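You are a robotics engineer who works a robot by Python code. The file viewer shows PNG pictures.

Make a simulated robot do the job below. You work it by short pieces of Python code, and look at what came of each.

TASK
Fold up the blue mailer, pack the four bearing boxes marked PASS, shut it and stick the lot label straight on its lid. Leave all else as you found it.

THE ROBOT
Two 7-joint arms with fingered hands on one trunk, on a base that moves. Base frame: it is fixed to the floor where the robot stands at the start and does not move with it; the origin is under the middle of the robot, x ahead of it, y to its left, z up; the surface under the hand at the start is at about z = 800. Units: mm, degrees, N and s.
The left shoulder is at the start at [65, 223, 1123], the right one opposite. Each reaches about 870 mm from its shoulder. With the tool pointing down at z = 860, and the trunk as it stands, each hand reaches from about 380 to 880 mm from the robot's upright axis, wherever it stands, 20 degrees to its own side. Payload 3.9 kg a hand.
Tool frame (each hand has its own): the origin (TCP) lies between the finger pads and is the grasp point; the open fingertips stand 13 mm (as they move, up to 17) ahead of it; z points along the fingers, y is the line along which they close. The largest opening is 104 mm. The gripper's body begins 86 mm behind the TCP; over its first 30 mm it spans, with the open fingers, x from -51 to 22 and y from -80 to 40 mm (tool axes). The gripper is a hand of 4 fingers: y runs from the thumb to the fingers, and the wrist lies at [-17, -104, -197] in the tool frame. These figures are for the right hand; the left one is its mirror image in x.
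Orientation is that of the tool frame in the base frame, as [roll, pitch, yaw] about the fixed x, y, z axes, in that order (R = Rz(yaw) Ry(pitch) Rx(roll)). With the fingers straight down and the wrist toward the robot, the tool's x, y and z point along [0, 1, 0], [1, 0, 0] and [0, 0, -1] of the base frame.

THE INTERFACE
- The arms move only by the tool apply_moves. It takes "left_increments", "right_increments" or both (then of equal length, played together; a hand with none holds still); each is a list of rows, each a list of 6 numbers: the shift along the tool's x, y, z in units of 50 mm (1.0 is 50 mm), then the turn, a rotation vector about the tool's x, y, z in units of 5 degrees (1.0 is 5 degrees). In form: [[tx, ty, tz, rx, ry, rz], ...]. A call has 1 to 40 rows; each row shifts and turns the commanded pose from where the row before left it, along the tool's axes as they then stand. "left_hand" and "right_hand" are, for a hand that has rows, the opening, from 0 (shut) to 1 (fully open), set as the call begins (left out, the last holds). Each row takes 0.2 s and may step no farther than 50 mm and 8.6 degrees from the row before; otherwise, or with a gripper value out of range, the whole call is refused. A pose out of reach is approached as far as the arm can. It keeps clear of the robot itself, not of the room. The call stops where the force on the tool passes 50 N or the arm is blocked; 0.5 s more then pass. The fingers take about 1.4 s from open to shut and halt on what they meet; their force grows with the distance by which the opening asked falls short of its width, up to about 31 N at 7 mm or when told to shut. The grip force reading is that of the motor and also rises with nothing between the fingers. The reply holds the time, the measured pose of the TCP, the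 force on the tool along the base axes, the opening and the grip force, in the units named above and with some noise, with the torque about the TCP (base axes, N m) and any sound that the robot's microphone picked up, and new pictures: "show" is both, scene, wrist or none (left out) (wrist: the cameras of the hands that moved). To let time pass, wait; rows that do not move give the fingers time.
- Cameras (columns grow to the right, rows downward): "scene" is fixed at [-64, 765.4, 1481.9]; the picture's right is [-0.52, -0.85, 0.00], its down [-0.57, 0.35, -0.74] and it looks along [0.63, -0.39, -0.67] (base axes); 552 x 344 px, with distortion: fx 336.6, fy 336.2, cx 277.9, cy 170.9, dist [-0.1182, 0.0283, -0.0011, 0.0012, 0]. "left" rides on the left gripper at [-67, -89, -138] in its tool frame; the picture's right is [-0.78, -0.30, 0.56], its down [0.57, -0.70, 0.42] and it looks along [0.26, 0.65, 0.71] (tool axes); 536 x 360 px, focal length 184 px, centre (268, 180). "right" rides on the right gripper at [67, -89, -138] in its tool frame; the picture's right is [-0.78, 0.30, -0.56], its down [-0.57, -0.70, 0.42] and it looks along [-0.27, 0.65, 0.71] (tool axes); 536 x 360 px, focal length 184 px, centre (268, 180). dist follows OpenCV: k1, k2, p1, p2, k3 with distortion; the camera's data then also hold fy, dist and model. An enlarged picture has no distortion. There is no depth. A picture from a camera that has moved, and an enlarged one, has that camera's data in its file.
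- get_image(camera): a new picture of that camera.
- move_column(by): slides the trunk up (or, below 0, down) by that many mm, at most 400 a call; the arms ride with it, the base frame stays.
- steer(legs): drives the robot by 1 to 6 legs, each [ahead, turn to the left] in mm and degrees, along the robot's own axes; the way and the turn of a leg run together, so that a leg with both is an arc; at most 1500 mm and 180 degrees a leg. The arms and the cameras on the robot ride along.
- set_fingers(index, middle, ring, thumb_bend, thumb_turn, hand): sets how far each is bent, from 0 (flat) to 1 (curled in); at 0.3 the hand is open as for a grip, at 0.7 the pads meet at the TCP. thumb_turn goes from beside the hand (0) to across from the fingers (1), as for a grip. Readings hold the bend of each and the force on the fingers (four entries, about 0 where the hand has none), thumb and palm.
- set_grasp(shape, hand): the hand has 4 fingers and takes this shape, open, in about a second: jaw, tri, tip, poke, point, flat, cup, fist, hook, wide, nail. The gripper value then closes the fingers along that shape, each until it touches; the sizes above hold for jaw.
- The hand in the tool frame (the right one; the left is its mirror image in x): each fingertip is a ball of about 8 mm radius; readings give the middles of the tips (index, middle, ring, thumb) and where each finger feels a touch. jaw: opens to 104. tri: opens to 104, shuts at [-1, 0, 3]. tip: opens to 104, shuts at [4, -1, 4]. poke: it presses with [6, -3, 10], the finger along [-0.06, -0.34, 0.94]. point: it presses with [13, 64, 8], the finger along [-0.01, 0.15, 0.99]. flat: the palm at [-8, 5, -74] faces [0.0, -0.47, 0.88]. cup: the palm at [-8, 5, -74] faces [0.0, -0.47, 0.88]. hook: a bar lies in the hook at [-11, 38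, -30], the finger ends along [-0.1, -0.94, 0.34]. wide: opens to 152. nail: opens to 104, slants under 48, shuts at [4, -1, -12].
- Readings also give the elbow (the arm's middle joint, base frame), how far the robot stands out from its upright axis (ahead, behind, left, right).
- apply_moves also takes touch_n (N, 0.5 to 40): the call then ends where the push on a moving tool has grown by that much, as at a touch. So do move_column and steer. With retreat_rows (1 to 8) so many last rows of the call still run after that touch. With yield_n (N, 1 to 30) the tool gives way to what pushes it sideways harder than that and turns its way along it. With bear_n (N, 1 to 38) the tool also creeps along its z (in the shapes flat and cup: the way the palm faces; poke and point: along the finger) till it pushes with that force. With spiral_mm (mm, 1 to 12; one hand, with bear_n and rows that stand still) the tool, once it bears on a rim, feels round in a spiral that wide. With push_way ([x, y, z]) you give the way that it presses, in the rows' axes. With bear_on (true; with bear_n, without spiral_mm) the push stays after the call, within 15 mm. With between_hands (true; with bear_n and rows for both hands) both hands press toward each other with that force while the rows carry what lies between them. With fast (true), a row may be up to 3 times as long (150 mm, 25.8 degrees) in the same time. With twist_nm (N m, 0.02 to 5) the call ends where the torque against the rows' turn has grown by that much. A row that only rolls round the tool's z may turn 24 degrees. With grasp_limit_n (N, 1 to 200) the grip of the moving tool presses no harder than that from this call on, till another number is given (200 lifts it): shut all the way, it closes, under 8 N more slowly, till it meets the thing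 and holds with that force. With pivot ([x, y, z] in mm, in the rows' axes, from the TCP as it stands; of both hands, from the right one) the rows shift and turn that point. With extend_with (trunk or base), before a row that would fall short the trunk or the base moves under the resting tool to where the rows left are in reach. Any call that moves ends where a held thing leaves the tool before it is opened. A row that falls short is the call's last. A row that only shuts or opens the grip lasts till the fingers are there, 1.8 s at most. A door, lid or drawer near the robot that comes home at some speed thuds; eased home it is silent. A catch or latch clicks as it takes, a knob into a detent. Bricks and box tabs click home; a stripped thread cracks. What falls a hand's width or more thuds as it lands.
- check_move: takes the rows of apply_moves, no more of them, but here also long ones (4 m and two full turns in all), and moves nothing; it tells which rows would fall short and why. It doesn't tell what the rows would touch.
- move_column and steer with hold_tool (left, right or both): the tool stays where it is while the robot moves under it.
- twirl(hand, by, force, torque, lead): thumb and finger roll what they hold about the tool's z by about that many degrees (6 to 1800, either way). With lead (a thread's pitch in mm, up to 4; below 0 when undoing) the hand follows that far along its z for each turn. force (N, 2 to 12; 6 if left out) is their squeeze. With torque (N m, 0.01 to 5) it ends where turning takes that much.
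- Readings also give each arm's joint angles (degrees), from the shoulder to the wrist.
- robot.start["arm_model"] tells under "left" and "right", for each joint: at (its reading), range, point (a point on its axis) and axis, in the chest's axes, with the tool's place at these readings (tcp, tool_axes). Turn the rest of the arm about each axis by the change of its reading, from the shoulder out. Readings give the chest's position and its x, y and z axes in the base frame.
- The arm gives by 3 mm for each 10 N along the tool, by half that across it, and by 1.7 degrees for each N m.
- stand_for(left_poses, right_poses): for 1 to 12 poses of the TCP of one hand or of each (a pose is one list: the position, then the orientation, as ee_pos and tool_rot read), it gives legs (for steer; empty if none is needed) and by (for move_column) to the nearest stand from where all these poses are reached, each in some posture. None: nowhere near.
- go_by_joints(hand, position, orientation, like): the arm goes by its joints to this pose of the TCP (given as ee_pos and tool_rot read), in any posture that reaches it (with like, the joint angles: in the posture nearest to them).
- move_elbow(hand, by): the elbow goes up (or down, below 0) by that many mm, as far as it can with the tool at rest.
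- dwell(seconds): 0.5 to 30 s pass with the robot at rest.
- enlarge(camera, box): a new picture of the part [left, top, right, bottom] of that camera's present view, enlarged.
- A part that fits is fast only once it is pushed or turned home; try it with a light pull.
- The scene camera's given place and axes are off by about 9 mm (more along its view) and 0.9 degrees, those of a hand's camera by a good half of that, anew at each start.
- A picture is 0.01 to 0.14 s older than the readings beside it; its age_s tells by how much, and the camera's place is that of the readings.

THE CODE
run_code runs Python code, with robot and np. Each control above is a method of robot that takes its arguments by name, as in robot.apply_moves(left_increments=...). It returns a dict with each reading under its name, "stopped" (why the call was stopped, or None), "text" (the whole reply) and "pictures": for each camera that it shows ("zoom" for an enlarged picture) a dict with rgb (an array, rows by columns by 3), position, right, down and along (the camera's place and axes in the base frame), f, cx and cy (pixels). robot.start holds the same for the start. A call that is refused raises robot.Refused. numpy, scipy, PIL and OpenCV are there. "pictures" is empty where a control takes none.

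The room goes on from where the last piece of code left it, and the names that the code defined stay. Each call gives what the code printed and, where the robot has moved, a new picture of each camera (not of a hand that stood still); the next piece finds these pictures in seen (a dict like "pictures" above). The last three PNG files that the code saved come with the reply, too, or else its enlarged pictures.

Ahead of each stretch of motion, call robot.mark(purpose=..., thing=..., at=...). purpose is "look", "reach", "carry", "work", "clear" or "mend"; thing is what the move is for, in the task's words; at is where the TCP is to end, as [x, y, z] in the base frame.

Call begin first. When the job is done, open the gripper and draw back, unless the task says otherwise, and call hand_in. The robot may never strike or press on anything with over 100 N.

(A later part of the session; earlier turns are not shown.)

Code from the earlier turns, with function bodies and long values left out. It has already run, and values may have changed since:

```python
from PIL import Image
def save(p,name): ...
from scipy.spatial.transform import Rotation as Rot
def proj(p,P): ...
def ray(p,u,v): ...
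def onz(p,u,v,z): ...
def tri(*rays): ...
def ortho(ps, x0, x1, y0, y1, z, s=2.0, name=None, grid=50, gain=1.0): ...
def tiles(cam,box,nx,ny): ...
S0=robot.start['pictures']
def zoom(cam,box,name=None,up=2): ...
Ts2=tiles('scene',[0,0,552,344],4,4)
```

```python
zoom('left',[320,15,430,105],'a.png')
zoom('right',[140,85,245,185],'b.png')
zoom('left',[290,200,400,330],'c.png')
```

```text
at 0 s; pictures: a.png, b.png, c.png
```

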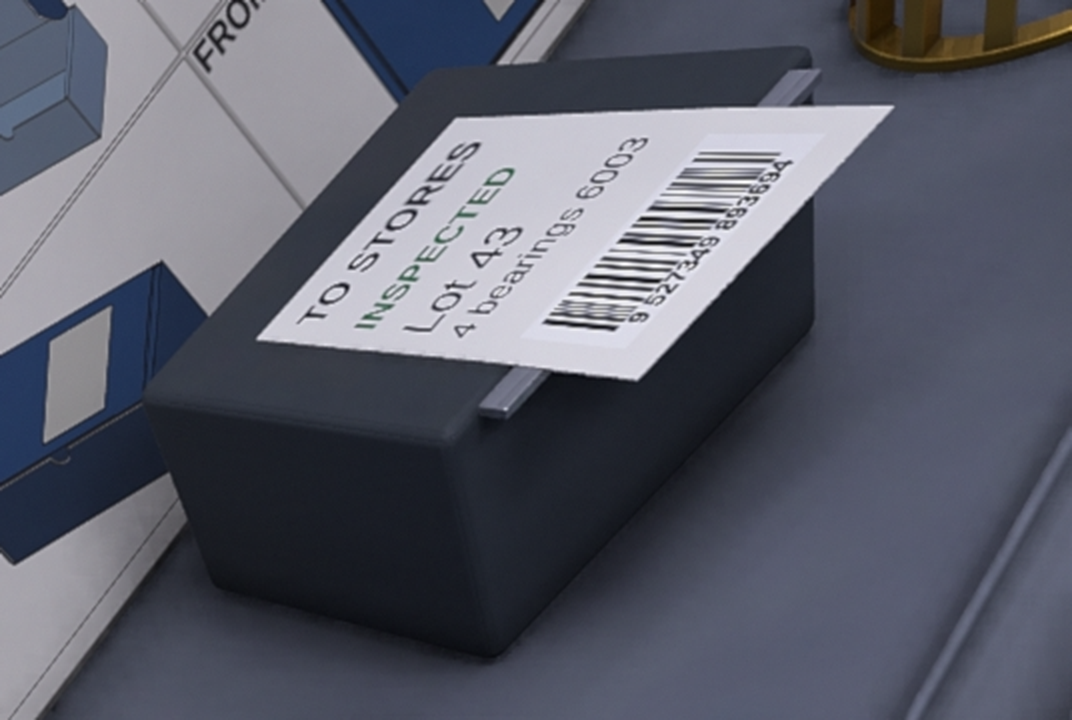

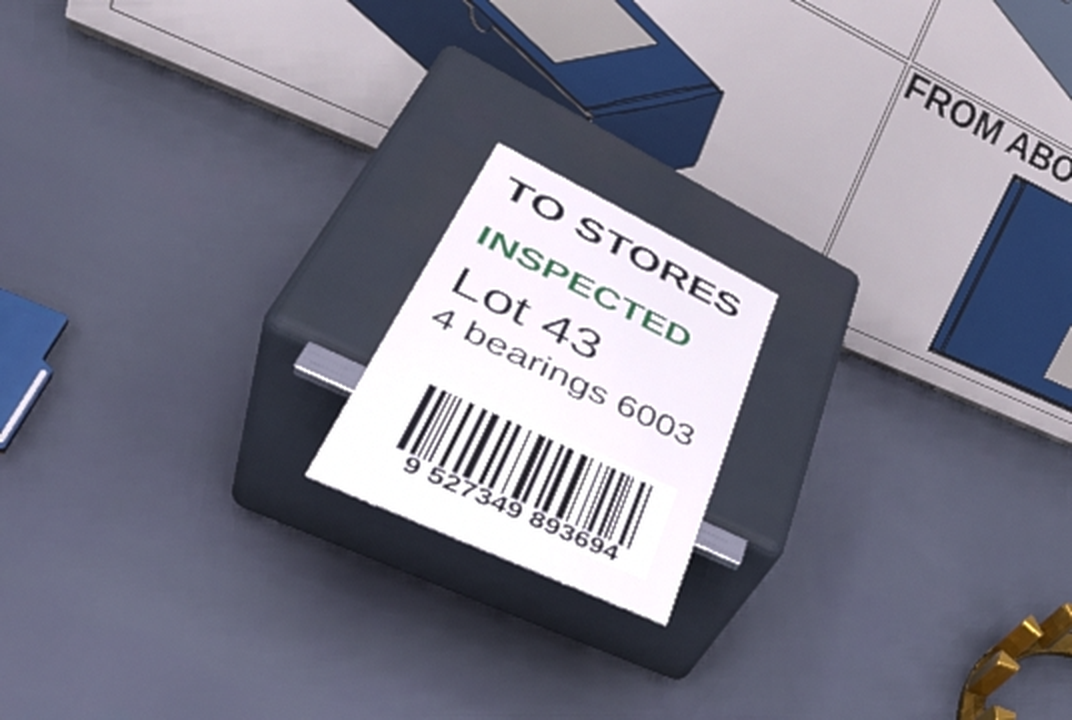

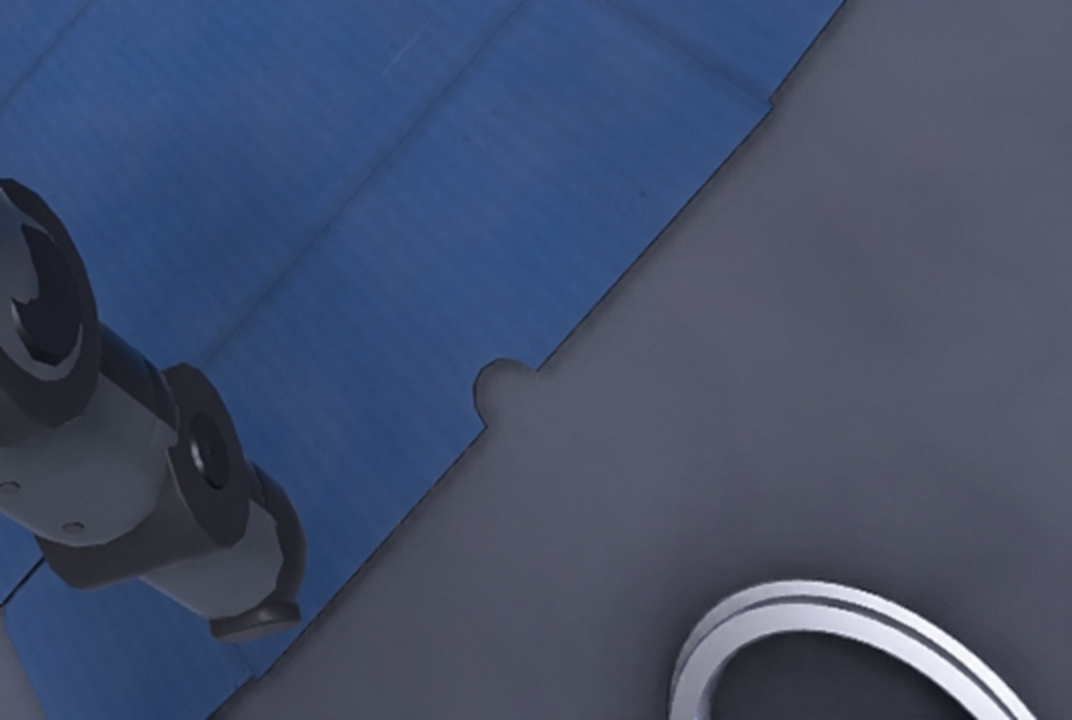

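```python
Ts=tiles('scene',[135,135,335,305],3,4)
Tl=tiles('left',[195,100,415,350],3,5)
Tr=tiles('right',[0,0,135,205],2,4)
Os=ortho([S0['scene']]+Ts,260,860,220,830,800,4,None)
Ol=ortho([S0['left']]+Tl,260,860,220,830,800,4,None)
Or=ortho([S0['right']]+Tr,260,860,220,830,800,4,None)
zoom('left',[205,150,285,205],'a.png')
zoom('right',[225,250,305,310],'b.png')
zoom('scene',[250,135,325,200],'c.png')
```

```text
at 0 s; pictures: a.png, b.png, c.png
```

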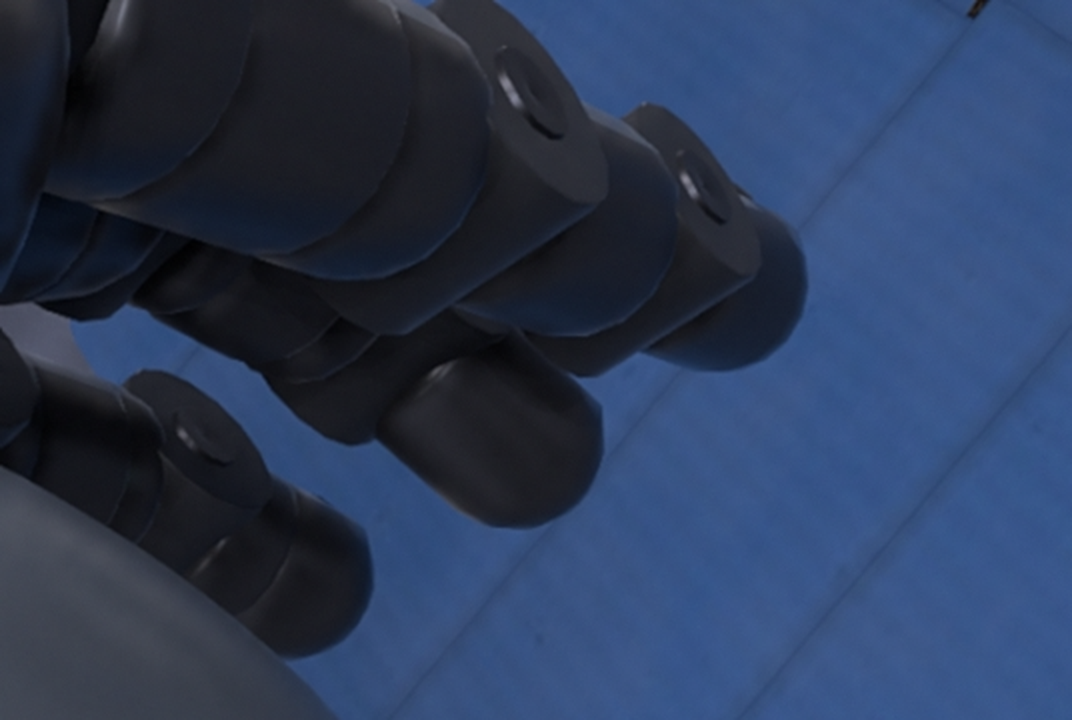

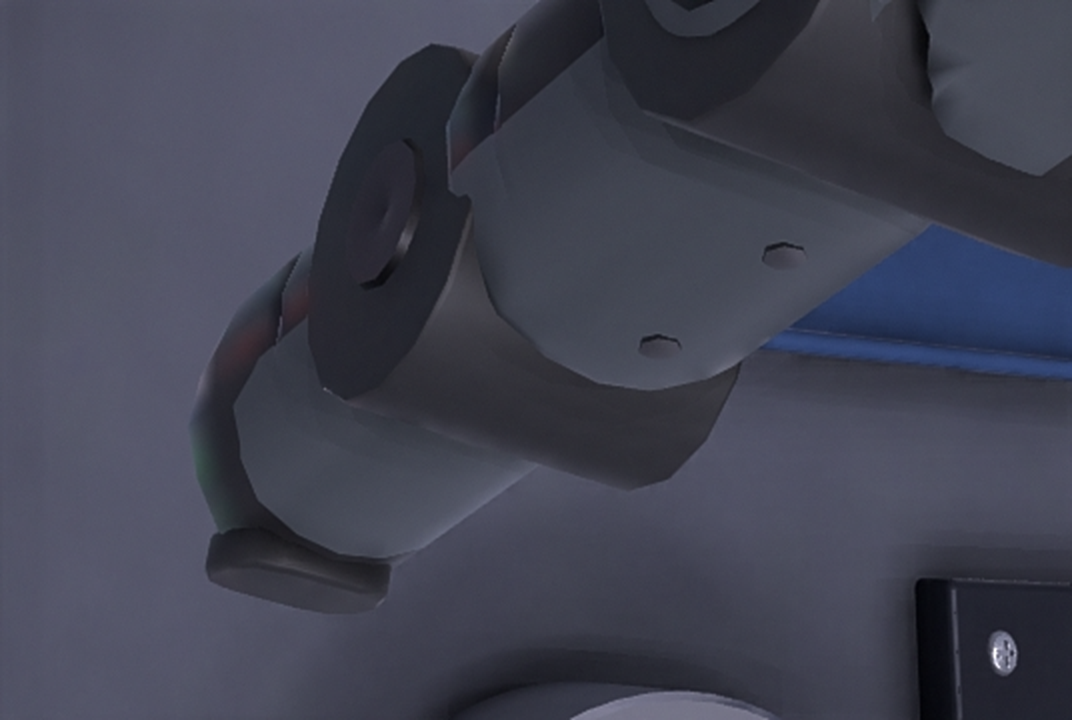

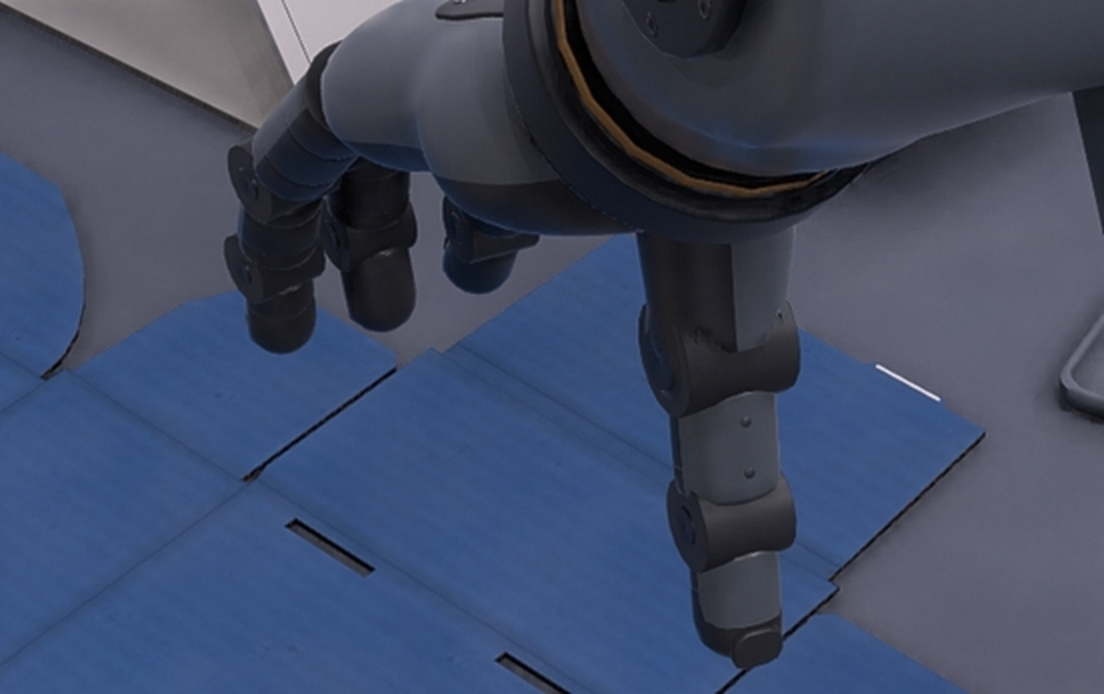

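```python
from scipy import ndimage as ndi
from scipy.optimize import least_squares
def blue(O):
    O=O.astype(float); return ndi.gaussian_filter((O[...,2]-O[...,0]),1.0)
def o2w(u,v,s=1.6): return np.array([850-v/s,850-u/s])
def fitedge(Bm,a,b,x1=860,y1=830,s=4,w=3.5,frac=(0.12,0.88)):
    a=np.array(a);b=np.array(b);d=(b-a)/np.linalg.norm(b-a);n=np.array([-d[1],d[0]])
    pts=[]
    for t in np.linspace(*frac,25):
        c=a+(b-a)*t; ss=np.linspace(-w,w,57); P=c+ss[:,None]*n
        val=ndi.map_coordinates(Bm,[(x1-P[:,0])*s-.5,(y1-P[:,1])*s-.5],order=1)
        g=np.abs(np.gradient(val)); i=g.argmax()
        if g[i]<1.0: continue
        m=g>0.6*g[i]; lab,_=ndi.label(m); m=lab==lab[i]
        pts.append(c+n*(ss[m]*g[m]).sum()/g[m].sum())
    pts=np.array(pts)
    for it in range(3):
        c=pts.mean(0);_,_,V=np.linalg.svd(pts-c);e=np.abs((pts-c)@V[1]); pts=pts[e<=max(0.25,2*np.median(e))]
    return c,V[0]
def isect(l1,l2):
    t=np.linalg.solve(np.array([l1[1],-l2[1]]).T,l2[0]-l1[0]); return l1[0]+t[0]*l1[1]
def corner(Bm,p,c,n):
    p,c,n=[o2w(*q) for q in (p,c,n)]
    return isect(fitedge(Bm,p,c),fitedge(Bm,c,n))
Bs,Bl,Br=blue(Os),blue(Ol),blue(Or)
def r2(u,v): return (u-560,v)  # right ortho had y1=500
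feat={
 'FE_L_tip':{'s':[(283,803),(305,878),(348,885)],'l':[(270,800),(295,878),(338,885)]},
 'FE_L_2':{'s':[(305,878),(348,885),(414,871)],'l':[(295,878),(338,885),(410,868)]},
 'FE_R_tip':{'s':[(828,648),(847,717),(816,747)],'l':[(838,616),(863,690),(832,723)]},
 'FE_R_2':{'s':[(847,717),(816,747),(753,770)],'l':[(863,690),(832,723),(765,749)]},
 'IW_R_f':{'s':[(925,500),(949,587),(840,623)],'l':[(930,420),(968,548),(850,592)],'r':[(360+560,420),(400+560,548),(292+560,590)]},
 'IW_R_b':{'l':[(776,370),(899,334),(935,440)],'r':[(215+560,376),(332+560,340),(365+560,440)]},
 'IW_L_f':{'s':[(105,690),(145,822),(263,793)],'l':[(85,700),(128,825),(250,791)]},
 'DF_R_1':{'s':[(545,134),(651,140),(674,215)],'l':[(530,80),(641,82),(667,162)],'r':[(560,96),(84+560,98),(109+560,176)]},
 'BE_R':{'l':[(690,276),(728,282),(752,360)],'r':[(128+560,284),(167+560,290),(191+560,367)]},
}
obs={}
for k,f in feat.items():
    obs[k]={}
    for c,q in f.items():
        try: obs[k][c]=corner({'s':Bs,'l':Bl,'r':Br}[c],*q)
        except Exception as e: print(k,c,e)
    print(k,{c:np.round(v,1) for c,v in obs[k].items()})
# slot centres
def slotc(Bm,u,v):
    c=o2w(u,v); i=int((860-c[0])*4); j=int((830-c[1])*4)
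    sub=Bm[i-80:i+80,j-40:j+40]; m=sub<0.5*(np.median(sub)+sub.min()); lab,n=ndi.label(m)
    m=lab==lab[80,40] if lab[80,40] else m
    ii,jj=np.nonzero(m); P=np.stack([860-(ii+i-80+.5)/4,830-(jj+j-40+.5)/4],-1); c=P.mean(0); _,sv,V=np.linalg.svd(P-c,full_matrices=False)
    print('slot',np.round(c,1),np.round(sv/np.sqrt(len(P))*np.sqrt(12),1),np.degrees(np.arctan(V[0,1]/V[0,0])))
    return c
obs['S_Rb']={'s':slotc(Bs,662,496),'l':slotc(Bl,661,463)}
obs['S_Rf']={'s':slotc(Bs,699,612),'l':slotc(Bl,702,584)}
obs['S_Lb']={'s':slotc(Bs,337,591)}
obs['S_Lf']={'s':slotc(Bs,373,708)}
cams={'s':S0['scene'],'l':S0['left'],'r':S0['right']}
for k,o in obs.items():
    if len(o)>1:
        rs=[]
        for c,xy in o.items():
            p=np.array(cams[c]['position']); d=np.array([*xy,800])-p; rs.append((p,d/np.linalg.norm(d)))
        X,e=tri(*rs); print(k,np.round(X,1),np.round(e,1))
        if 'r' in o and 's' in o:
            X,e=tri(*rs[1:]); print('   lr',np.round(X,1),np.round(e,1))
```

```text
FE_L_tip {'s': array([301.9, 659.2]), 'l': array([300.4, 666. ])}
FE_L_2 {'s': array([296.8, 632. ]), 'l': array([295.9, 637.6])}
FE_R_tip {'s': array([402.1, 319.2]), 'l': array([418.4, 310. ])}
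FE_R_2 {'s': array([383.3, 338.8]), 'l': array([397.7, 330.3])}
IW_R_f {'s': array([484.4, 255.7]), 'l': array([509. , 242.4]), 'r': array([507.6, 247.5])}
IW_R_b {'l': array([641.9, 286.7]), 'r': array([638.2, 290.3])}
IW_L_f {'s': array([335.6, 761.6]), 'l': array([332.8, 773.6])}
DF_R_1 {'s': array([763. , 442.9]), 'l': array([798.6, 449.3]), 'r': array([790.1, 448.1])}
BE_R {'l': array([673.6, 394.8]), 'r': array([668.9, 396.2])}
slot [540.1 435.6] [29.5  4.1] 17.137295423288794
slot [560.8 436.5] [31.2  4.3] 18.427297352129234
slot [467.4 413.3] [29.5  4.1] 17.17056764422086
slot [484.5 411.2] [31.2  4.4] 18.312572998643322
slot [480.3 639.1] [29.5  4.2] 16.920555709839967
slot [407.5 616.9] [29.7  4.2] 16.96221353075346
FE_L_tip [299.4 660.6 806.3] [1. 1.]
FE_L_2 [295.  633.4 805.2] [1. 1.]
FE_R_tip [428.9 298.2 765. ] [3.4 3.4]
FE_R_2 [404.8 322.1 770.7] [2.8 2.8]
IW_R_f [504.8 245.3 793.2] [11.6  8.2  5.8]
   lr [505.9 245.3 805.7] [0.5 0.5]
IW_R_b [635.9 288.3 805.1] [0.7 0.7]
IW_L_f [330.6 762.  810.3] [1. 1.]
DF_R_1 [777.5 443.2 804.8] [13.2  9.2  5.8]
   lr [790.7 448.1 802.6] [2.4 2.4]
BE_R [667.9 394.5 803.5] [1.3 1.3]
S_Rb [549.7 434.9 801.1] [8. 8.]
S_Rf [482.6 409.1 790.7] [6.7 6.7]
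at 0 s; pictures: none, as the robot has not moved
```

```python
def corr(p,c):
    q=dict(p); R=Rot.from_rotvec(np.radians(c[3:6])).as_matrix()
    q['position']=np.asarray(p['position'])+c[:3]
    for k in('right','down','along'): q[k]=R@np.asarray(p[k])
    return q
keys=[k for k in obs if len(obs[k])>1]
def rayo(c,xy,cc):
    p=np.array(cams[c]['position']); d=np.array([*xy,800])-p; d/=np.linalg.norm(d)
    return p+cc[:3],Rot.from_rotvec(np.radians(cc[3:6])).apply(d)
def res(x):
    C={'s':x[0:6],'l':x[6:12],'r':x[12:18]}; z0=x[18]; P=x[19:].reshape(-1,3); r=[]
    for k,X in zip(keys,P):
        for c,xy in obs[k].items():
            o,d=rayo(c,xy,C[c]); r+=list((np.eye(3)-np.outer(d,d))@(X-o)/0.3)
        r.append((X[2]-z0)/(0.1 if k.startswith('S_') else 3))
    # slots: rectangle on the plane
    Q={}
    for k in('S_Rb','S_Rf','S_Lb','S_Lf'):
        o,d=rayo('s',obs[k]['s'],C['s']); Q[k]=o+d*(z0-o[2])/d[2]
    r.append((np.linalg.norm(Q['S_Rb']-Q['S_Rf'])-np.linalg.norm(Q['S_Lb']-Q['S_Lf']))/0.3)
    r.append((np.linalg.norm(Q['S_Rb']-Q['S_Lf'])-np.linalg.norm(Q['S_Lb']-Q['S_Rf']))/0.3)
    r+=list(x[0:3]/6)+list(x[3:6]/0.6)+list(x[6:9]/3)+list(x[9:12]/.33)+list(x[12:15]/3)+list(x[15:18]/.33)+[(z0-802)/3]
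    res.Q=Q
    return np.array(r)
x0=np.concatenate([np.zeros(18),[802]]+[[*obs[k]['l'],802] for k in keys])
sol=least_squares(res,x0); x=sol.x; res(x)
print(np.round(x[:18].reshape(3,6),2),x[18],sol.cost)
for k,X in zip(keys,x[19:].reshape(-1,3)): print(k,np.round(X,1))
Q=res.Q; print(Q)
Cs=x[:6].copy();Cl0=x[6:12].copy();Cr0=x[12:18].copy()
c0=np.mean(list(Q.values()),0); dY=(Q['S_Lb']+Q['S_Lf']-Q['S_Rb']-Q['S_Rf'])/2; yaw0=np.degrees(np.arctan2(-dY[0],dY[1])); print(c0,yaw0,np.linalg.norm(dY))
def frame(c,yaw):
    T=np.eye(4);T[:3,:3]=Rot.from_euler('z',yaw,degrees=True).as_matrix();T[:3,3]=c;return T
def inframe(p,T):
    q=dict(p);R=T[:3,:3]
    q['position']=R.T@(np.asarray(p['position'])-T[:3,3])
    for k in('right','down','along'): q[k]=R.T@np.asarray(p[k])
    return q
TB=frame(c0,yaw0)
ps=[inframe(corr(p,Cs),TB) for p in [S0['scene']]+Ts]
ortho(ps,-170,110,-20,290,0,4,'a.png',grid=20,gain=1.5)
ortho(ps,60,360,-180,190,0,3.4,'b.png',grid=20,gain=1.5)
pl=[inframe(corr(p,Cl0),TB) for p in [S0['left']]+Tl]
ortho(pl,-170,170,-290,20,0,3.6,'c.png',grid=20,gain=1.5)
```

```text
[[-6.66  2.35  8.42 -0.87 -0.34  1.09]
 [ 4.39  0.   -5.6   0.01  0.23 -0.33]
 [-2.72 -0.59 -0.63  0.22 -0.04  0.09]] 806.1192290350442 12.581562981778566
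FE_L_tip [304.5 657.2 806.3]
FE_L_2 [300.  629.6 806.5]
FE_R_tip [415.8 313.  807.2]
FE_R_2 [396.2 332.6 806.8]
IW_R_f [504.  246.7 804.6]
IW_R_b [632.3 289.  805. ]
IW_L_f [336.2 761.2 805.8]
DF_R_1 [782.1 444.9 805.7]
BE_R [662.4 393.2 805.6]
S_Rb [553.8 433.9 806.1]
S_Rf [480.4 409.9 806.1]
{'S_Rb': array([553.76962391, 433.92321836, 806.11922904]), 'S_Rf': array([480.32276371, 409.81434915, 806.11922904]), 'S_Lb': array([486.23521908, 640.13364851, 806.11922904]), 'S_Lf': array([413.00576602, 616.34347952, 806.11922904])}
[483.33334318 525.05367389 806.11922904] 18.093392607067496 217.1053002458792
at 0 s; pictures: a.png, b.png, c.png
```

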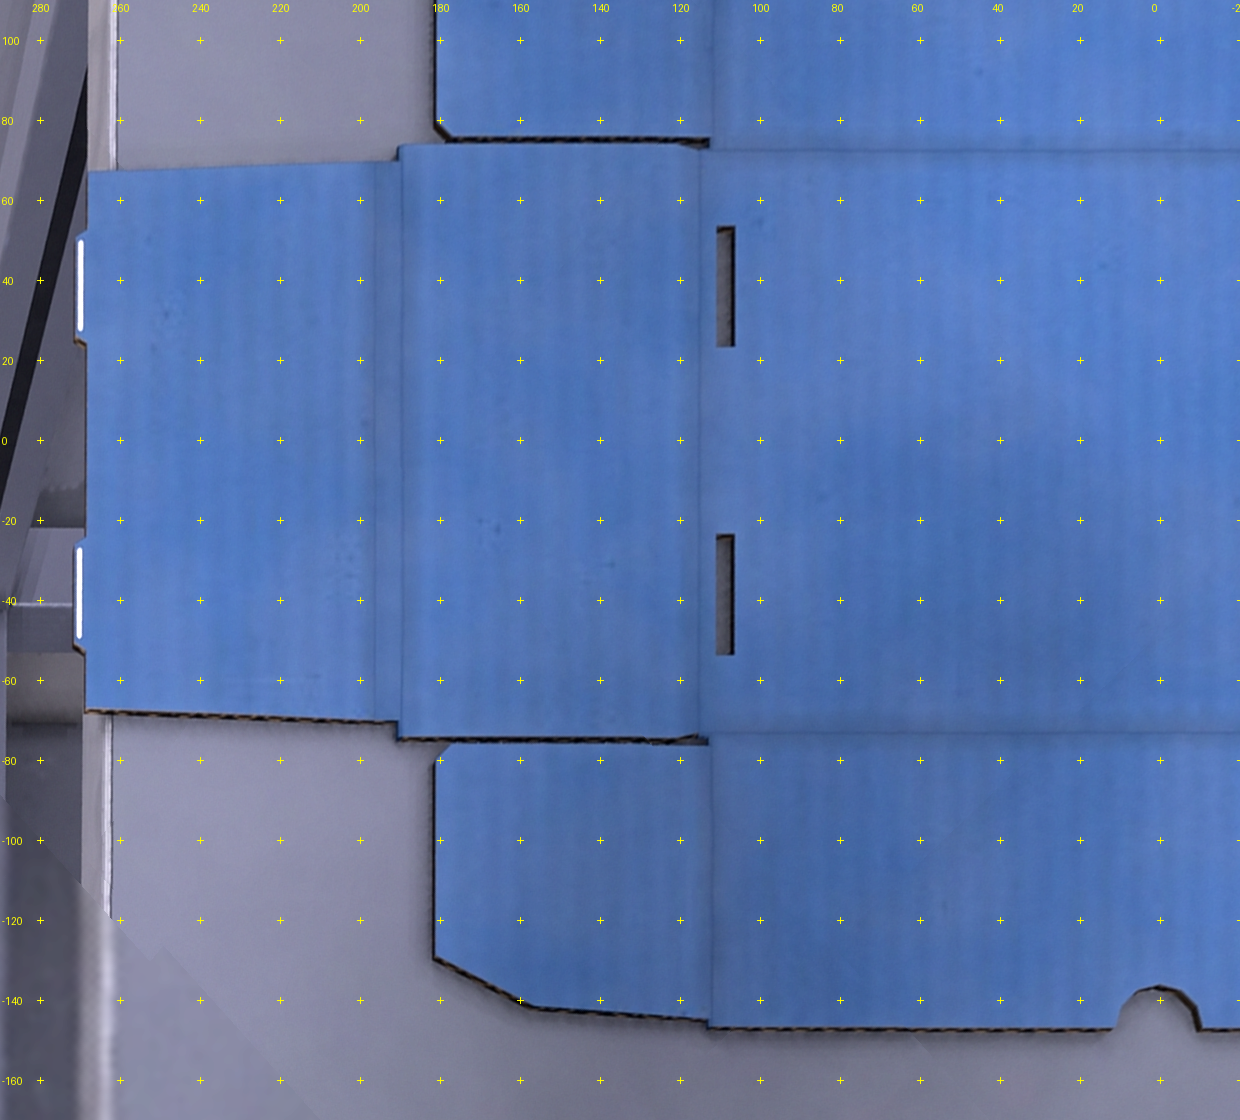

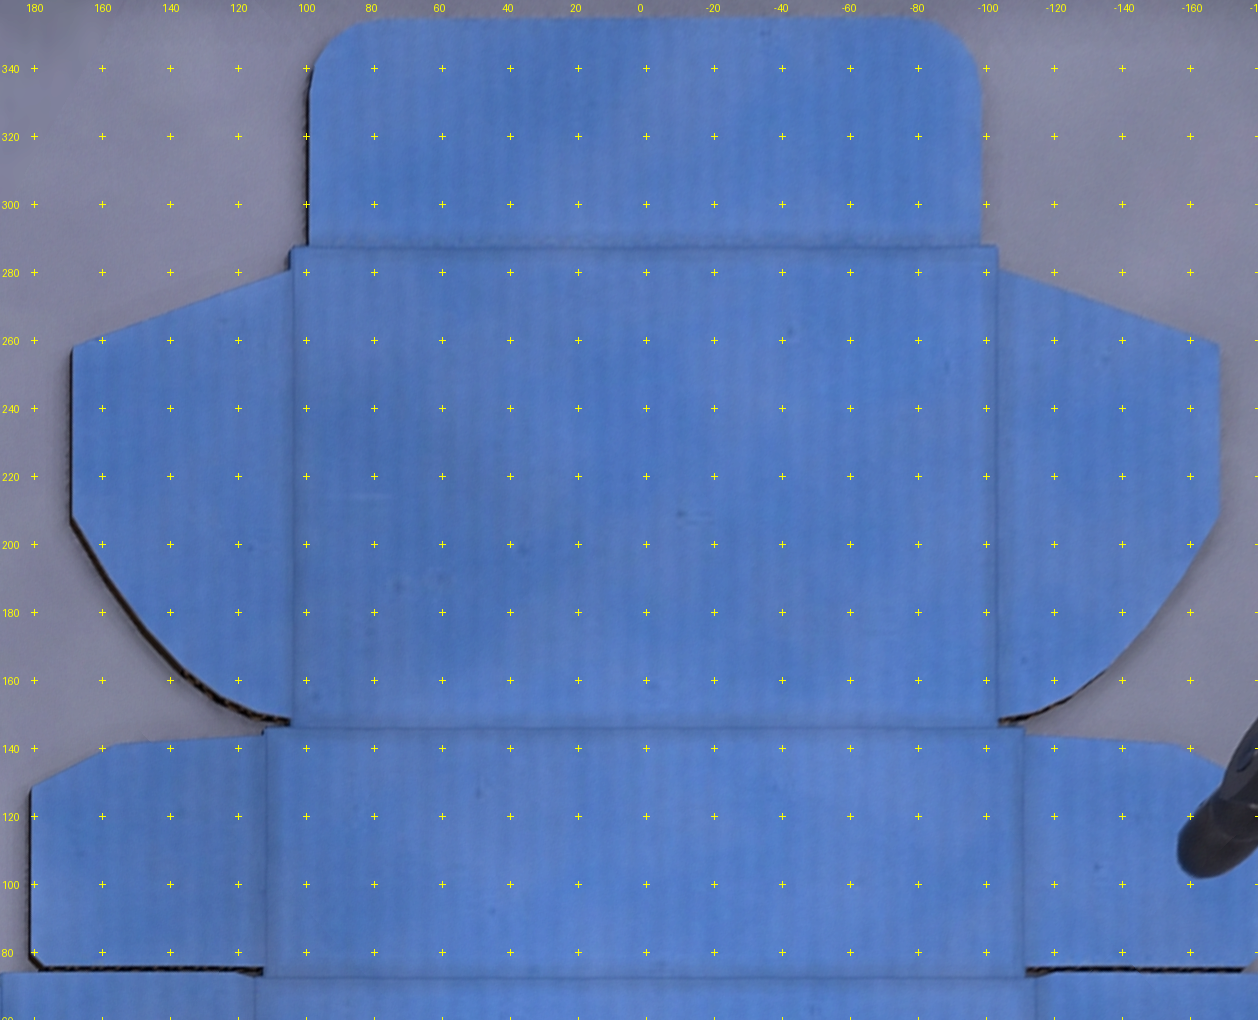

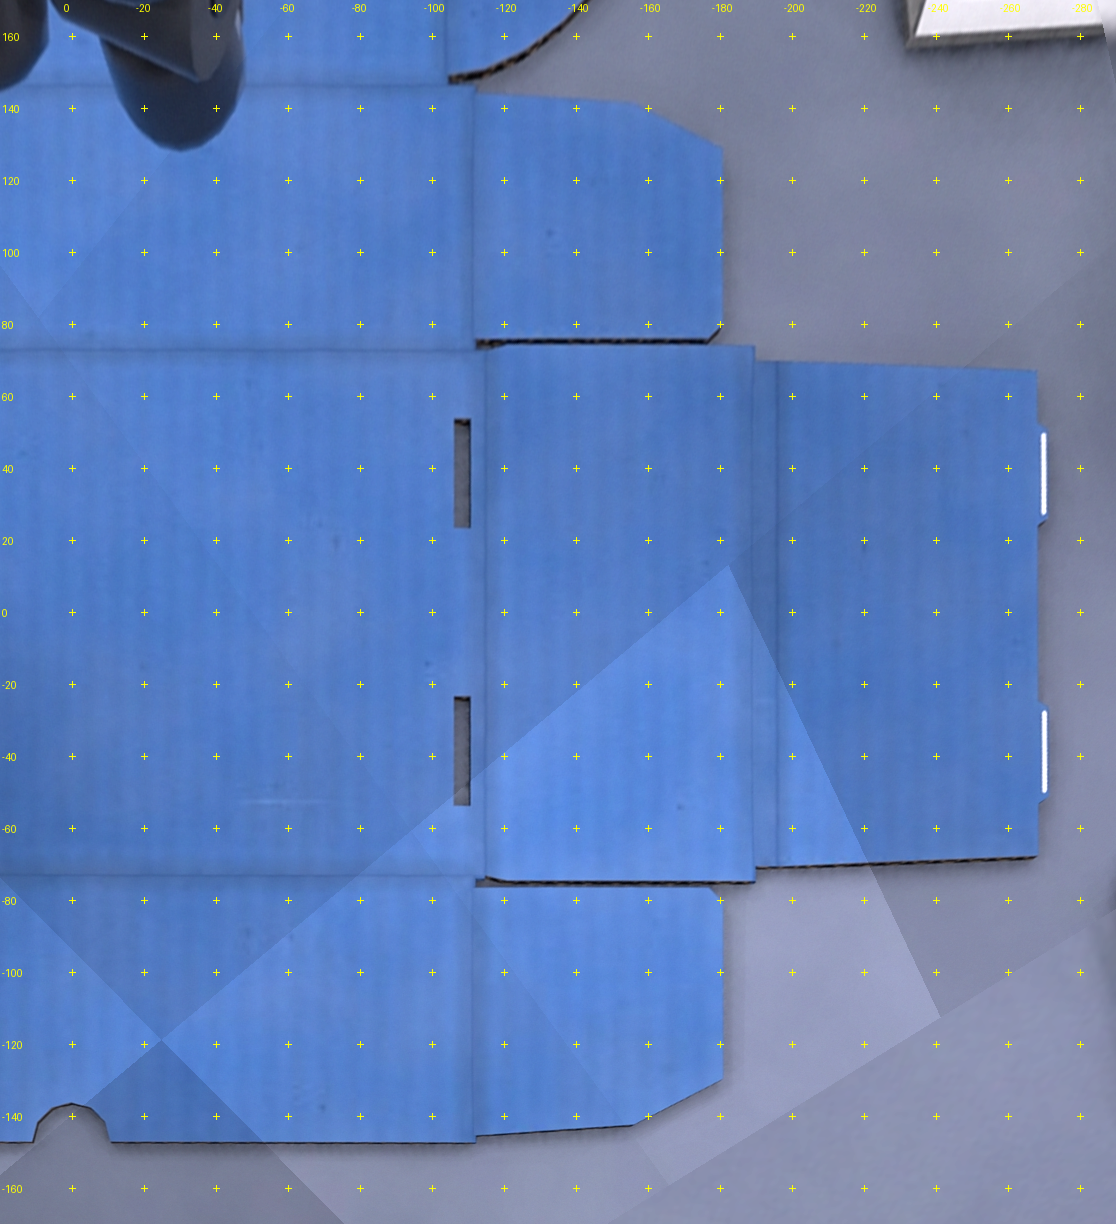

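```python
AM=robot.start['arm_model']
def rotv(a,t):
    a=np.asarray(a,float);a=a/np.linalg.norm(a);K=np.array([[0,-a[2],a[1]],[a[2],0,-a[0]],[-a[1],a[0],0]])
    return np.eye(3)+np.sin(t)*K+(1-np.cos(t))*K@K
def fk(h,q,full=False):
    m=AM[h];R=np.eye(3);t=np.zeros(3);pts=[];axs=[]
    for i in range(7):
        p=np.array(m['point'][i]);a=np.array(m['axis'][i]);pts.append(R@p+t);axs.append(R@a)
        Ri=rotv(a,np.radians(q[i]-m['at'][i]));t=R@(p-Ri@p)+t;R=R@Ri
    P=R@np.array(m['tcp'])+t;RR=R@np.array(m['tool_axes']).T
    return (P,RR,np.array(pts),np.array(axs)) if full else (P,RR)
R0=np.array([[0,1,0],[1,0,0],[0,0,-1.]]).T
def ori(psi=0,tilt=0,side=0):
    # psi: heading of thumb->fingers; tilt>0: fingers point forward (wrist lower); side>0: fingers point to the left of the heading
    return Rot.from_euler('z',psi,degrees=True).as_matrix()@Rot.from_euler('x',side,degrees=True).as_matrix()@Rot.from_euler('y',-tilt,degrees=True).as_matrix()@R0
def ik(h,P,R,q0,n=60):
    rg=np.array(AM[h]['range']);mid=rg.mean(1);half=(rg[:,1]-rg[:,0])/2;q=np.array(q0,float)
    for it in range(n):
        p,r,pts,axs=fk(h,q,True)
        e=np.concatenate([(P-p)/300,Rot.from_matrix(R@r.T).as_rotvec()])
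        J=np.concatenate([np.cross(axs,p-pts).T/300,axs.T])
        Jp=J.T@np.linalg.inv(J@J.T+1e-4*np.eye(6))
        u=(q-mid)/half; g=-0.15*u**5
        dq=Jp@e+(np.eye(7)-Jp@J)@g
        dq*=min(1,0.3/np.abs(dq).max()); q=np.clip(q+np.degrees(dq),rg[:,0],rg[:,1])
    p,r,pts,axs=fk(h,q,True)
    return q,np.linalg.norm(P-p)+5*np.degrees(np.linalg.norm(Rot.from_matrix(R@r.T).as_rotvec())),float(np.min(half-np.abs(q-mid))),pts[3]
tests={'pry front':([-150,70,5],ori(0,25)),'pry front in':([-150,70,5],ori(-20,35)),'hold':([20,40,12],ori(-70,0)),'pry ear':([105,185,5],ori(-90,25)),'pry dust':([230,175,5],ori(-80,25)),
 'side':([0,270,5],ori(-90,30)),'roll':([0,80,30],ori(-90,-10)),'lid':([90,120,200],ori(-90,50)),'tray':([-250,400,15],ori(0,0)),'label':([0,380,70],ori(0,70)),'tuck':([-60,0,120],ori(-20,40))}
for d in (560,620):
  for zc in (1121,1220,1320):
    out=[]
    for k,(P,R) in tests.items():
        q,e,mg,el=ik('left',np.array(P)+[d,0,804-zc],R,AM['left']['at'])
        out.append(f"{k}:{'X' if e>3 else int(mg)}")
    print(d,zc,' '.join(out))
```

```text
560 1121 pry front:12 pry front in:10 hold:43 pry ear:23 pry dust:X side:22 roll:41 lid:24 tray:X label:28 tuck:13
560 1220 pry front:29 pry front in:24 hold:54 pry ear:X pry dust:X side:21 roll:45 lid:22 tray:7 label:45 tuck:26
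560 1320 pry front:X pry front in:25 hold:46 pry ear:X pry dust:X side:X roll:50 lid:X tray:23 label:58 tuck:17
620 1121 pry front:19 pry front in:16 hold:50 pry ear:X pry dust:X side:16 roll:39 lid:X tray:2 label:38 tuck:21
620 1220 pry front:35 pry front in:28 hold:48 pry ear:X pry dust:X side:X roll:43 lid:X tray:13 label:56 tuck:34
620 1320 pry front:X pry front in:23 hold:37 pry ear:X pry dust:X side:X roll:41 lid:X tray:29 label:54 tuck:19
at 0 s; pictures: none, as the robot has not moved
```

```python
def zoomg(cam,box,name,gain=2.0,up=2):
    p=zoom(cam,box); a=np.asarray(p['rgb']).astype(float)/255; a=a**(1/gain)
    im=Image.fromarray((a*255).astype(np.uint8)); im.resize((im.width*up,im.height*up),Image.LANCZOS).save(name); return p
za=zoomg('scene',[90,200,330,344],'a.png',1.6)
zb=zoomg('scene',[380,200,552,344],'b.png',1.8)
zc_=zoomg('left',[150,250,330,360],'c.png',1.6)
sc=corr(S0['scene'],Cs)
def toB(P,T=None):
    T=TB if T is None else T
    return T[:3,:3].T@(np.asarray(P,float)-T[:3,3])
for nm,(u,v,z) in {'leg1 foot':(405,237,0),'leg2 foot':(461,160,0),'edge a':(329,338,804),'edge b':(440,180,804),'corner back':(95,195,804),'left edge':(233,343,804),'ring top':(323,262,830)}.items():
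    print(nm,np.round(onz(sc,u,v,z)),np.round(toB(onz(sc,u,v,z))))
print(toB([0,0,0]))
```

```text
leg1 foot [ 547. -433.    0.] [-237. -930. -806.]
leg2 foot [  828. -1312.     0.] [ -243. -1853.  -806.]
edge a [107. 537. 804.] [-354.  129.   -2.]
edge b [314. -44. 804.] [-338. -488.   -2.]
corner back [770. 890. 804.] [386. 257.  -2.]
left edge [194. 709. 804.] [-218.  265.   -2.]
ring top [249. 454. 830.] [-245.    5.   24.]
[-622.4975062  -348.9832888  -806.11922904]
at 0 s; pictures: a.png, b.png, c.png
```

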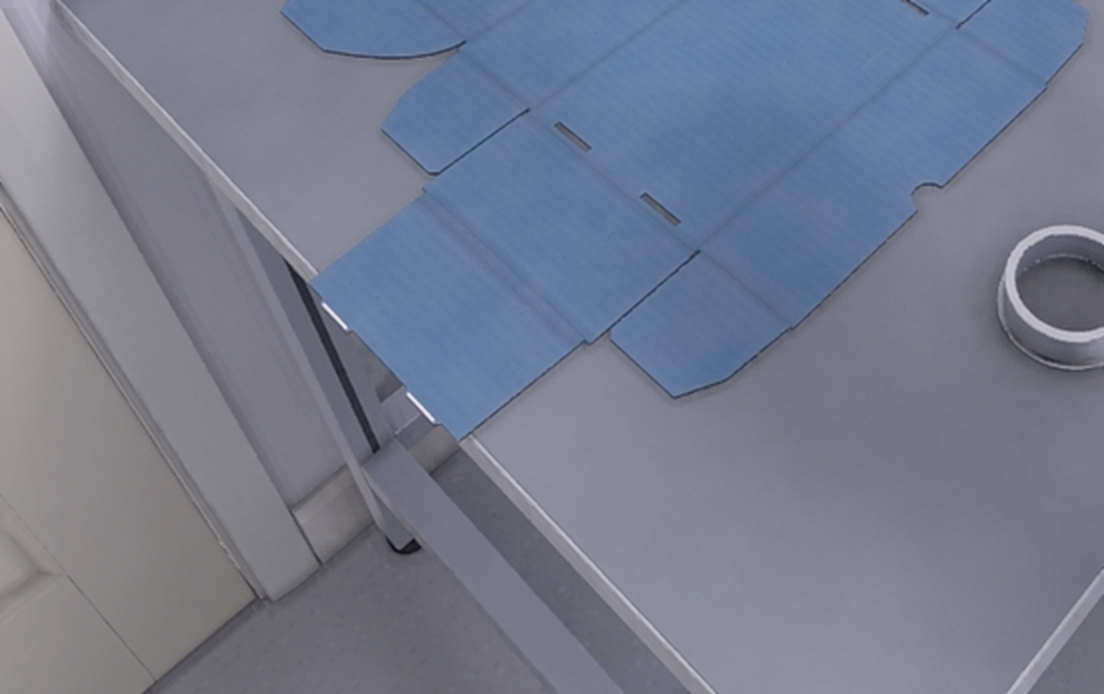

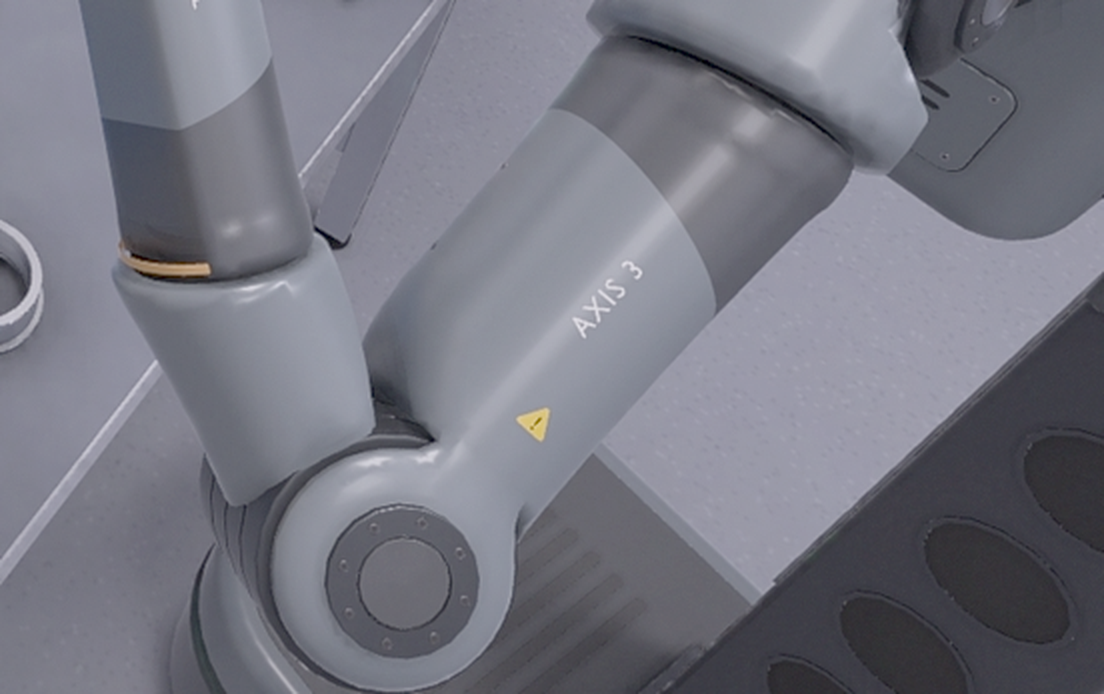

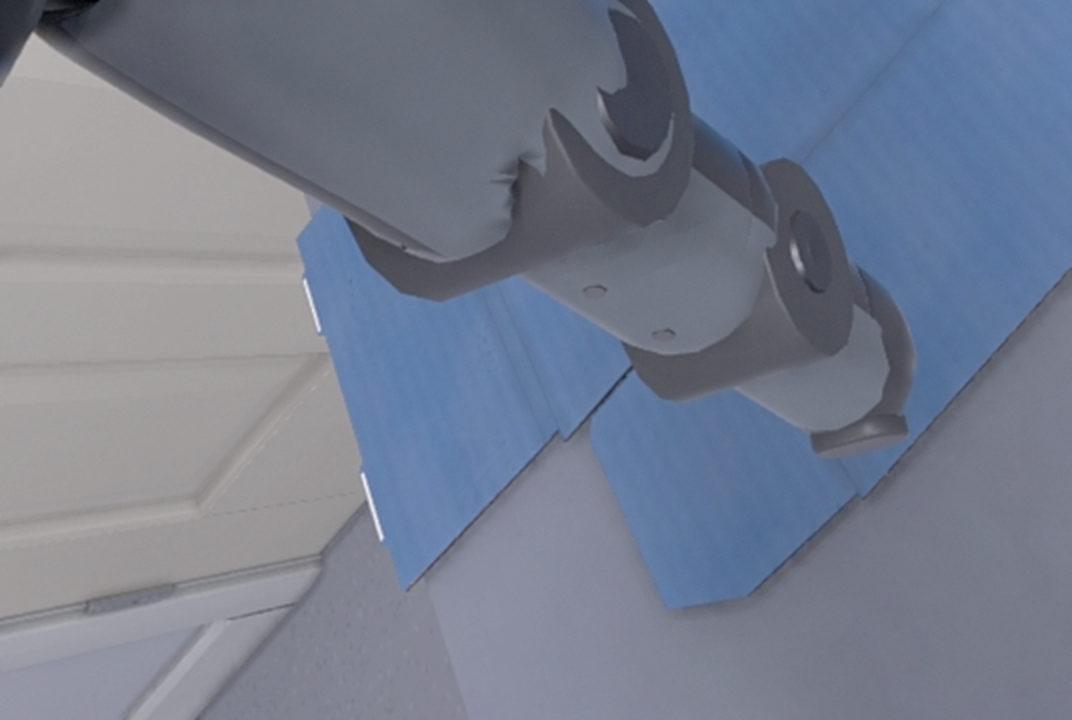

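```python
def toW(P,T=None):
    T=TB if T is None else T
    return T[:3,:3]@np.asarray(P,float)+T[:3,3]
goal=toW([-545,0,0])[:2]; cur=np.array(robot.start['robot x, y, heading'])
d=goal-cur[:2]; a=np.degrees(np.arctan2(d[1],d[0]))
legs=[[0,float(a-cur[2])],[float(np.linalg.norm(d)),0],[0,float(yaw0-a)]]
print(goal,legs)
robot.mark(purpose='reach',thing='blue mailer',at=[float(goal[0]+377*0.95-474*0.31),float(goal[1]+377*.31+474*.95),1010])
last=robot.steer(legs=legs); print(last['text'])
```

```text
[-34.71725307 355.7947606 ] [[0, 95.74378482027777], [356.88655224422973, 0], [0, -77.65039221321027]]
time: 10.1
left_ee_pos: [166.4, 927.5, 1011.1]
left_tool_rot: [179.9, 0.1, 108.1]
left_wrist_force: [0.3, -0.3, 0.6]
left_torque: [-0.01, -0.03, 0.0]
left_finger_gap: 103.6
left_grip_force: 0.1
left_shape: jaw
left_bend: [0.3, 0.3, 0.3, 0.3, 0.98]
left_finger forces: [0.1, 0.0, 0.0, 0.0, 0.1, 0.0]
left_fingertips: [[-11.4, 59.0, 3.4], [11.5, 60.6, 3.9], [34.5, 60.8, -0.2], [0.6, -60.2, 1.4]]
left_joint angles: [-13.5, 49.5, 49.3, 135.2, 69.5, -101.5, 9.0]
left_elbow: [-154.7, 803.1, 952.5]
right_ee_pos: [436.7, 581.8, 998.7]
right_tool_rot: [179.9, 0.0, 108.2]
right_wrist_force: [0.4, 0.1, 0.7]
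right_torque: [-0.03, 0.01, -0.01]
right_finger_gap: 103.8
right_grip_force: 0.2
right_shape: jaw
right_bend: [0.3, 0.3, 0.3, 0.3, 0.98]
right_finger forces: [0.0, 0.1, 0.1, 0.0, 0.1, 0.1]
right_fingertips: [[11.6, 59.1, 2.9], [-10.9, 59.9, 4.7], [-35.0, 60.4, 0.0], [-0.8, -60.4, 1.0]]
right_joint angles: [90.7, 39.3, -65.6, 97.9, -117.8, 88.9, -104.1]
right_elbow: [401.5, 193.9, 1180.0]
trunk travel left (down, up): [-575.0, 365.0]
robot x, y, heading: [-40.2, 358.5, 18.1]
stands out: [602.0, 240.0, 531.0, 353.0]
chest position: [-42.2, 358.0, 1122.9]
chest axes: [[0.9501, 0.312, -0.0002], [-0.312, 0.9501, 0.0], [0.0002, 0.0, 1.0]]
at 10 s; pictures: scene, right, left
```

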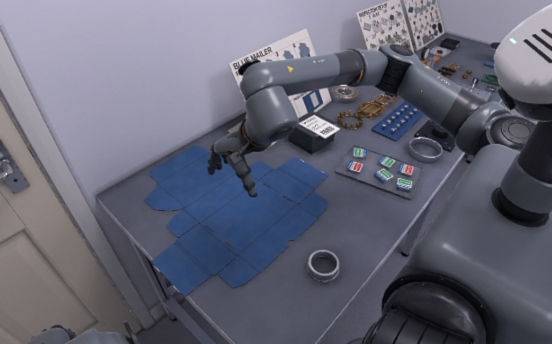

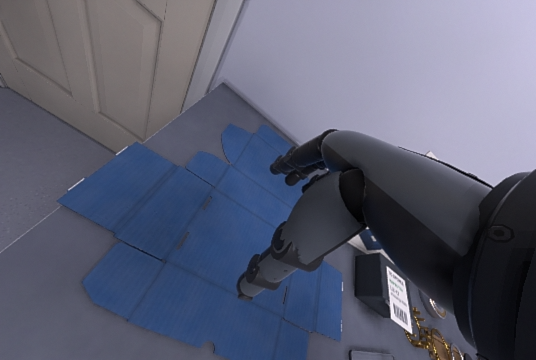

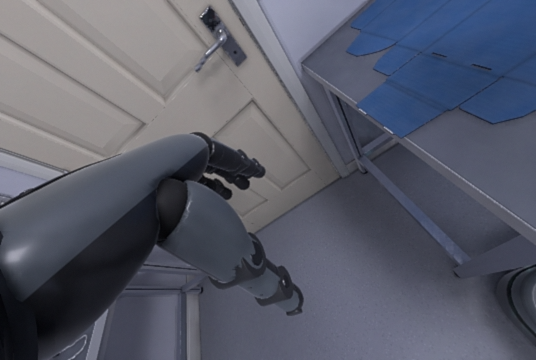

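```python
Tr2=tiles('right',[55,120,345,360],4,4); Tl2=tiles('left',[340,0,536,140],3,3)
Ts3=tiles('scene',[135,135,335,305],3,4)
print([np.round(t['position'],1) for t in Tr2[:4]],[np.round(t['along'],4) for t in Tr2[:3]])
half=[[(-147,14),(-147,110)],[(-145.3,114),(-142.3,155)],[(-141.5,158),(-130.5,180)],[(-128,181.2),(-82,181.2)],[(-70.5,192),(-67.6,266)],[(70.5,192),(67.6,266)],
      [(-22,268),(22,268)],[(82,181.2),(128,181.2)],[(130.5,180),(141.5,158)],[(142,155),(144.5,114)],[(209,169),(256,169)],[(259,166),(280.5,106)],[(290,98.8),(330,98.8)],[(355,0),(355,75)],
      [(-52,106.4),(-25,106.4)],[(-52,110.8),(-25,110.8)],[(52,106.4),(25,106.4)],[(52,110.8),(25,110.8)]]
EDG=[np.array(e,float) for e in half]+[np.array(e,float)*[1,-1] for e in half]
def edgepts(ps,w=4,s=3):
    O=ortho(ps,-170,380,-290,290,0,s,None); Of=ndi.gaussian_filter(O.astype(float),(0.8,0.8,0)); Bm=Of[...,2]-Of[...,0]; out=[]
    for ei,(a,b) in enumerate(EDG):
        L=np.linalg.norm(b-a);d=(b-a)/L;n=np.array([-d[1],d[0]]); ww=min(w,2.1) if (ei%len(half))>=14 else w
        for t in np.arange(1,L,4):
            c=a+d*t; ss=np.arange(-ww,ww+.01,.125);P=c+ss[:,None]*n
            val=ndi.map_coordinates(Bm,[(380-P[:,0])*s-.5,(290-P[:,1])*s-.5],order=1)
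            g=np.abs(np.gradient(val));i=g.argmax()
            if val.max()<45 or val.max()-val.min()<28 or i<2 or i>len(ss)-3: continue
            m=g>0.6*g[i];lab,_=ndi.label(m);m=lab==lab[i]
            out.append((ei,*(c+n*(ss[m]*g[m]).sum()/g[m].sum())))
    return np.array(out),O
def toolcorr(p,c,h):
    # correction given in the camera's own axes
    Rc=np.array([p['right'],p['down'],p['along']]).T
    return corr(p,np.concatenate([Rc@c[:3],Rc@c[3:]]))
def tocam(p,cw):
    Rc=np.array([p['right'],p['down'],p['along']]); return np.concatenate([Rc@cw[:3],Rc@cw[3:]])
CC={'scene':tocam(S0['scene'],Cs),'left':tocam(S0['left'],Cl0),'right':tocam(S0['right'],Cr0)}
views=[('scene',Ts),('left',Tl),('right',Tr),('right',Tr2),('left',Tl2)]
bp=np.array([*c0,yaw0,1.0])
def bundle(views,CC,bp,w):
    TBk=frame(bp[:3],bp[3]); data=[]
    for h,T in views:
        ps=[inframe(toolcorr(p,CC[h],h),TBk) for p in T]
        for p in ps: p['position']=p['position']/bp[4]
        E,O=edgepts(ps,w); p=ps[0]
        d=np.c_[E[:,1:],np.zeros(len(E))]-p['position']; dc=d@np.array([p['right'],p['down'],p['along']]).T
        data.append((h,T[0],E[:,0].astype(int),dc))
    A=np.array([e[0] for e in EDG]);Dn=np.array([(e[1]-e[0])/np.linalg.norm(e[1]-e[0]) for e in EDG]);N=np.c_[-Dn[:,1],Dn[:,0]]
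    def f(x,ret=False):
        C={'scene':x[:6],'left':x[6:12],'right':x[12:18]};Tk=frame(x[18:21],x[21]);r=[];per=[]
        for k,(h,p0,ei,dc) in enumerate(data):
            nz=x[23+6*k:29+6*k]
            p=inframe(toolcorr(p0,C[h]+nz,h),Tk);d=dc@np.array([p['right'],p['down'],p['along']]);o=p['position']/x[22]
            P=o+d*(-o[2]/d[:,2:3]);e=((P[:,:2]-A[ei])*N[ei]).sum(1);per.append((len(e),np.round(np.median(np.abs(e)),2)))
            r+=list(np.sign(e)*np.sqrt(2*(np.sqrt(1+(e/0.4)**2)-1))*0.7)+list(nz[:3]/.6)+list(nz[3:]/.08)
        r+=list(x[0:3]/6)+list(x[3:6]/0.6)+list(x[6:9]/3)+list(x[9:12]/.33)+list(x[12:15]/3)+list(x[15:18]/.33)+[(x[20]-802)/5]
        return per if ret else np.array(r)
    s=least_squares(f,np.concatenate([CC['scene'],CC['left'],CC['right'],bp,np.zeros(6*len(views))]),x_scale='jac');x=s.x
    print(f(x,True),np.round(x[:18].reshape(3,6),2),np.round(x[18:23],3))
    return {'scene':x[:6],'left':x[6:12],'right':x[12:18]},x[18:23]
for w in (9,5,3): CC,bp=bundle(views,CC,bp,w)
TB=frame(bp[:3],bp[3])
def B(p,h,T=None): return inframe(toolcorr(p,CC[h],h),TB if T is None else T)
ortho([B(p,'right') for p in Tr2],-170,380,-290,290,0,2,'a.png',grid=20,gain=1.5)
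ortho([B(p,'left') for p in Tl2],-170,380,-290,290,0,2,'b.png',grid=20,gain=1.5)
```

```text
[array([ 330.9,  618.7, 1136.1]), array([ 330.9,  618.7, 1136.1]), array([ 330.9,  618.7, 1136.1]), array([ 330.9,  618.7, 1136.1])] [array([ 0.6977, -0.0489, -0.7147]), array([ 0.6977, -0.0489, -0.7147]), array([ 0.6977, -0.0489, -0.7147])]
[(418, np.float64(0.22)), (306, np.float64(0.16)), (116, np.float64(0.25)), (298, np.float64(0.17)), (177, np.float64(0.22))] [[ -0.55  -2.18 -14.03   0.76  -0.34  -1.08]
 [  0.67  -1.08   5.9    0.09   0.3    0.4 ]
 [ -1.49   2.64  -2.12  -0.04  -0.02   0.45]] [483.912 525.883 807.086  17.966   1.002]
[(418, np.float64(0.22)), (304, np.float64(0.17)), (116, np.float64(0.24)), (303, np.float64(0.17)), (184, np.float64(0.23))] [[ -0.54  -2.25 -14.14   0.75  -0.34  -1.08]
 [  0.65  -1.01   5.94   0.09   0.3    0.39]
 [ -1.43   2.66  -2.11  -0.04  -0.03   0.46]] [483.884 525.891 807.053  17.965   1.002]
[(418, np.float64(0.23)), (302, np.float64(0.16)), (105, np.float64(0.27)), (301, np.float64(0.18)), (183, np.float64(0.23))] [[-3.700e-01 -2.250e+00 -1.444e+01  7.500e-01 -3.400e-01 -1.070e+00]
 [ 7.000e-01 -9.900e-01  5.940e+00  1.000e-01  3.100e-01  3.900e-01]
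 [-1.470e+00  2.520e+00 -2.200e+00 -9.000e-02  1.000e-02  4.600e-01]] [484.064 525.755 806.767  17.963   1.003]
at 10 s; pictures: a.png, b.png
```

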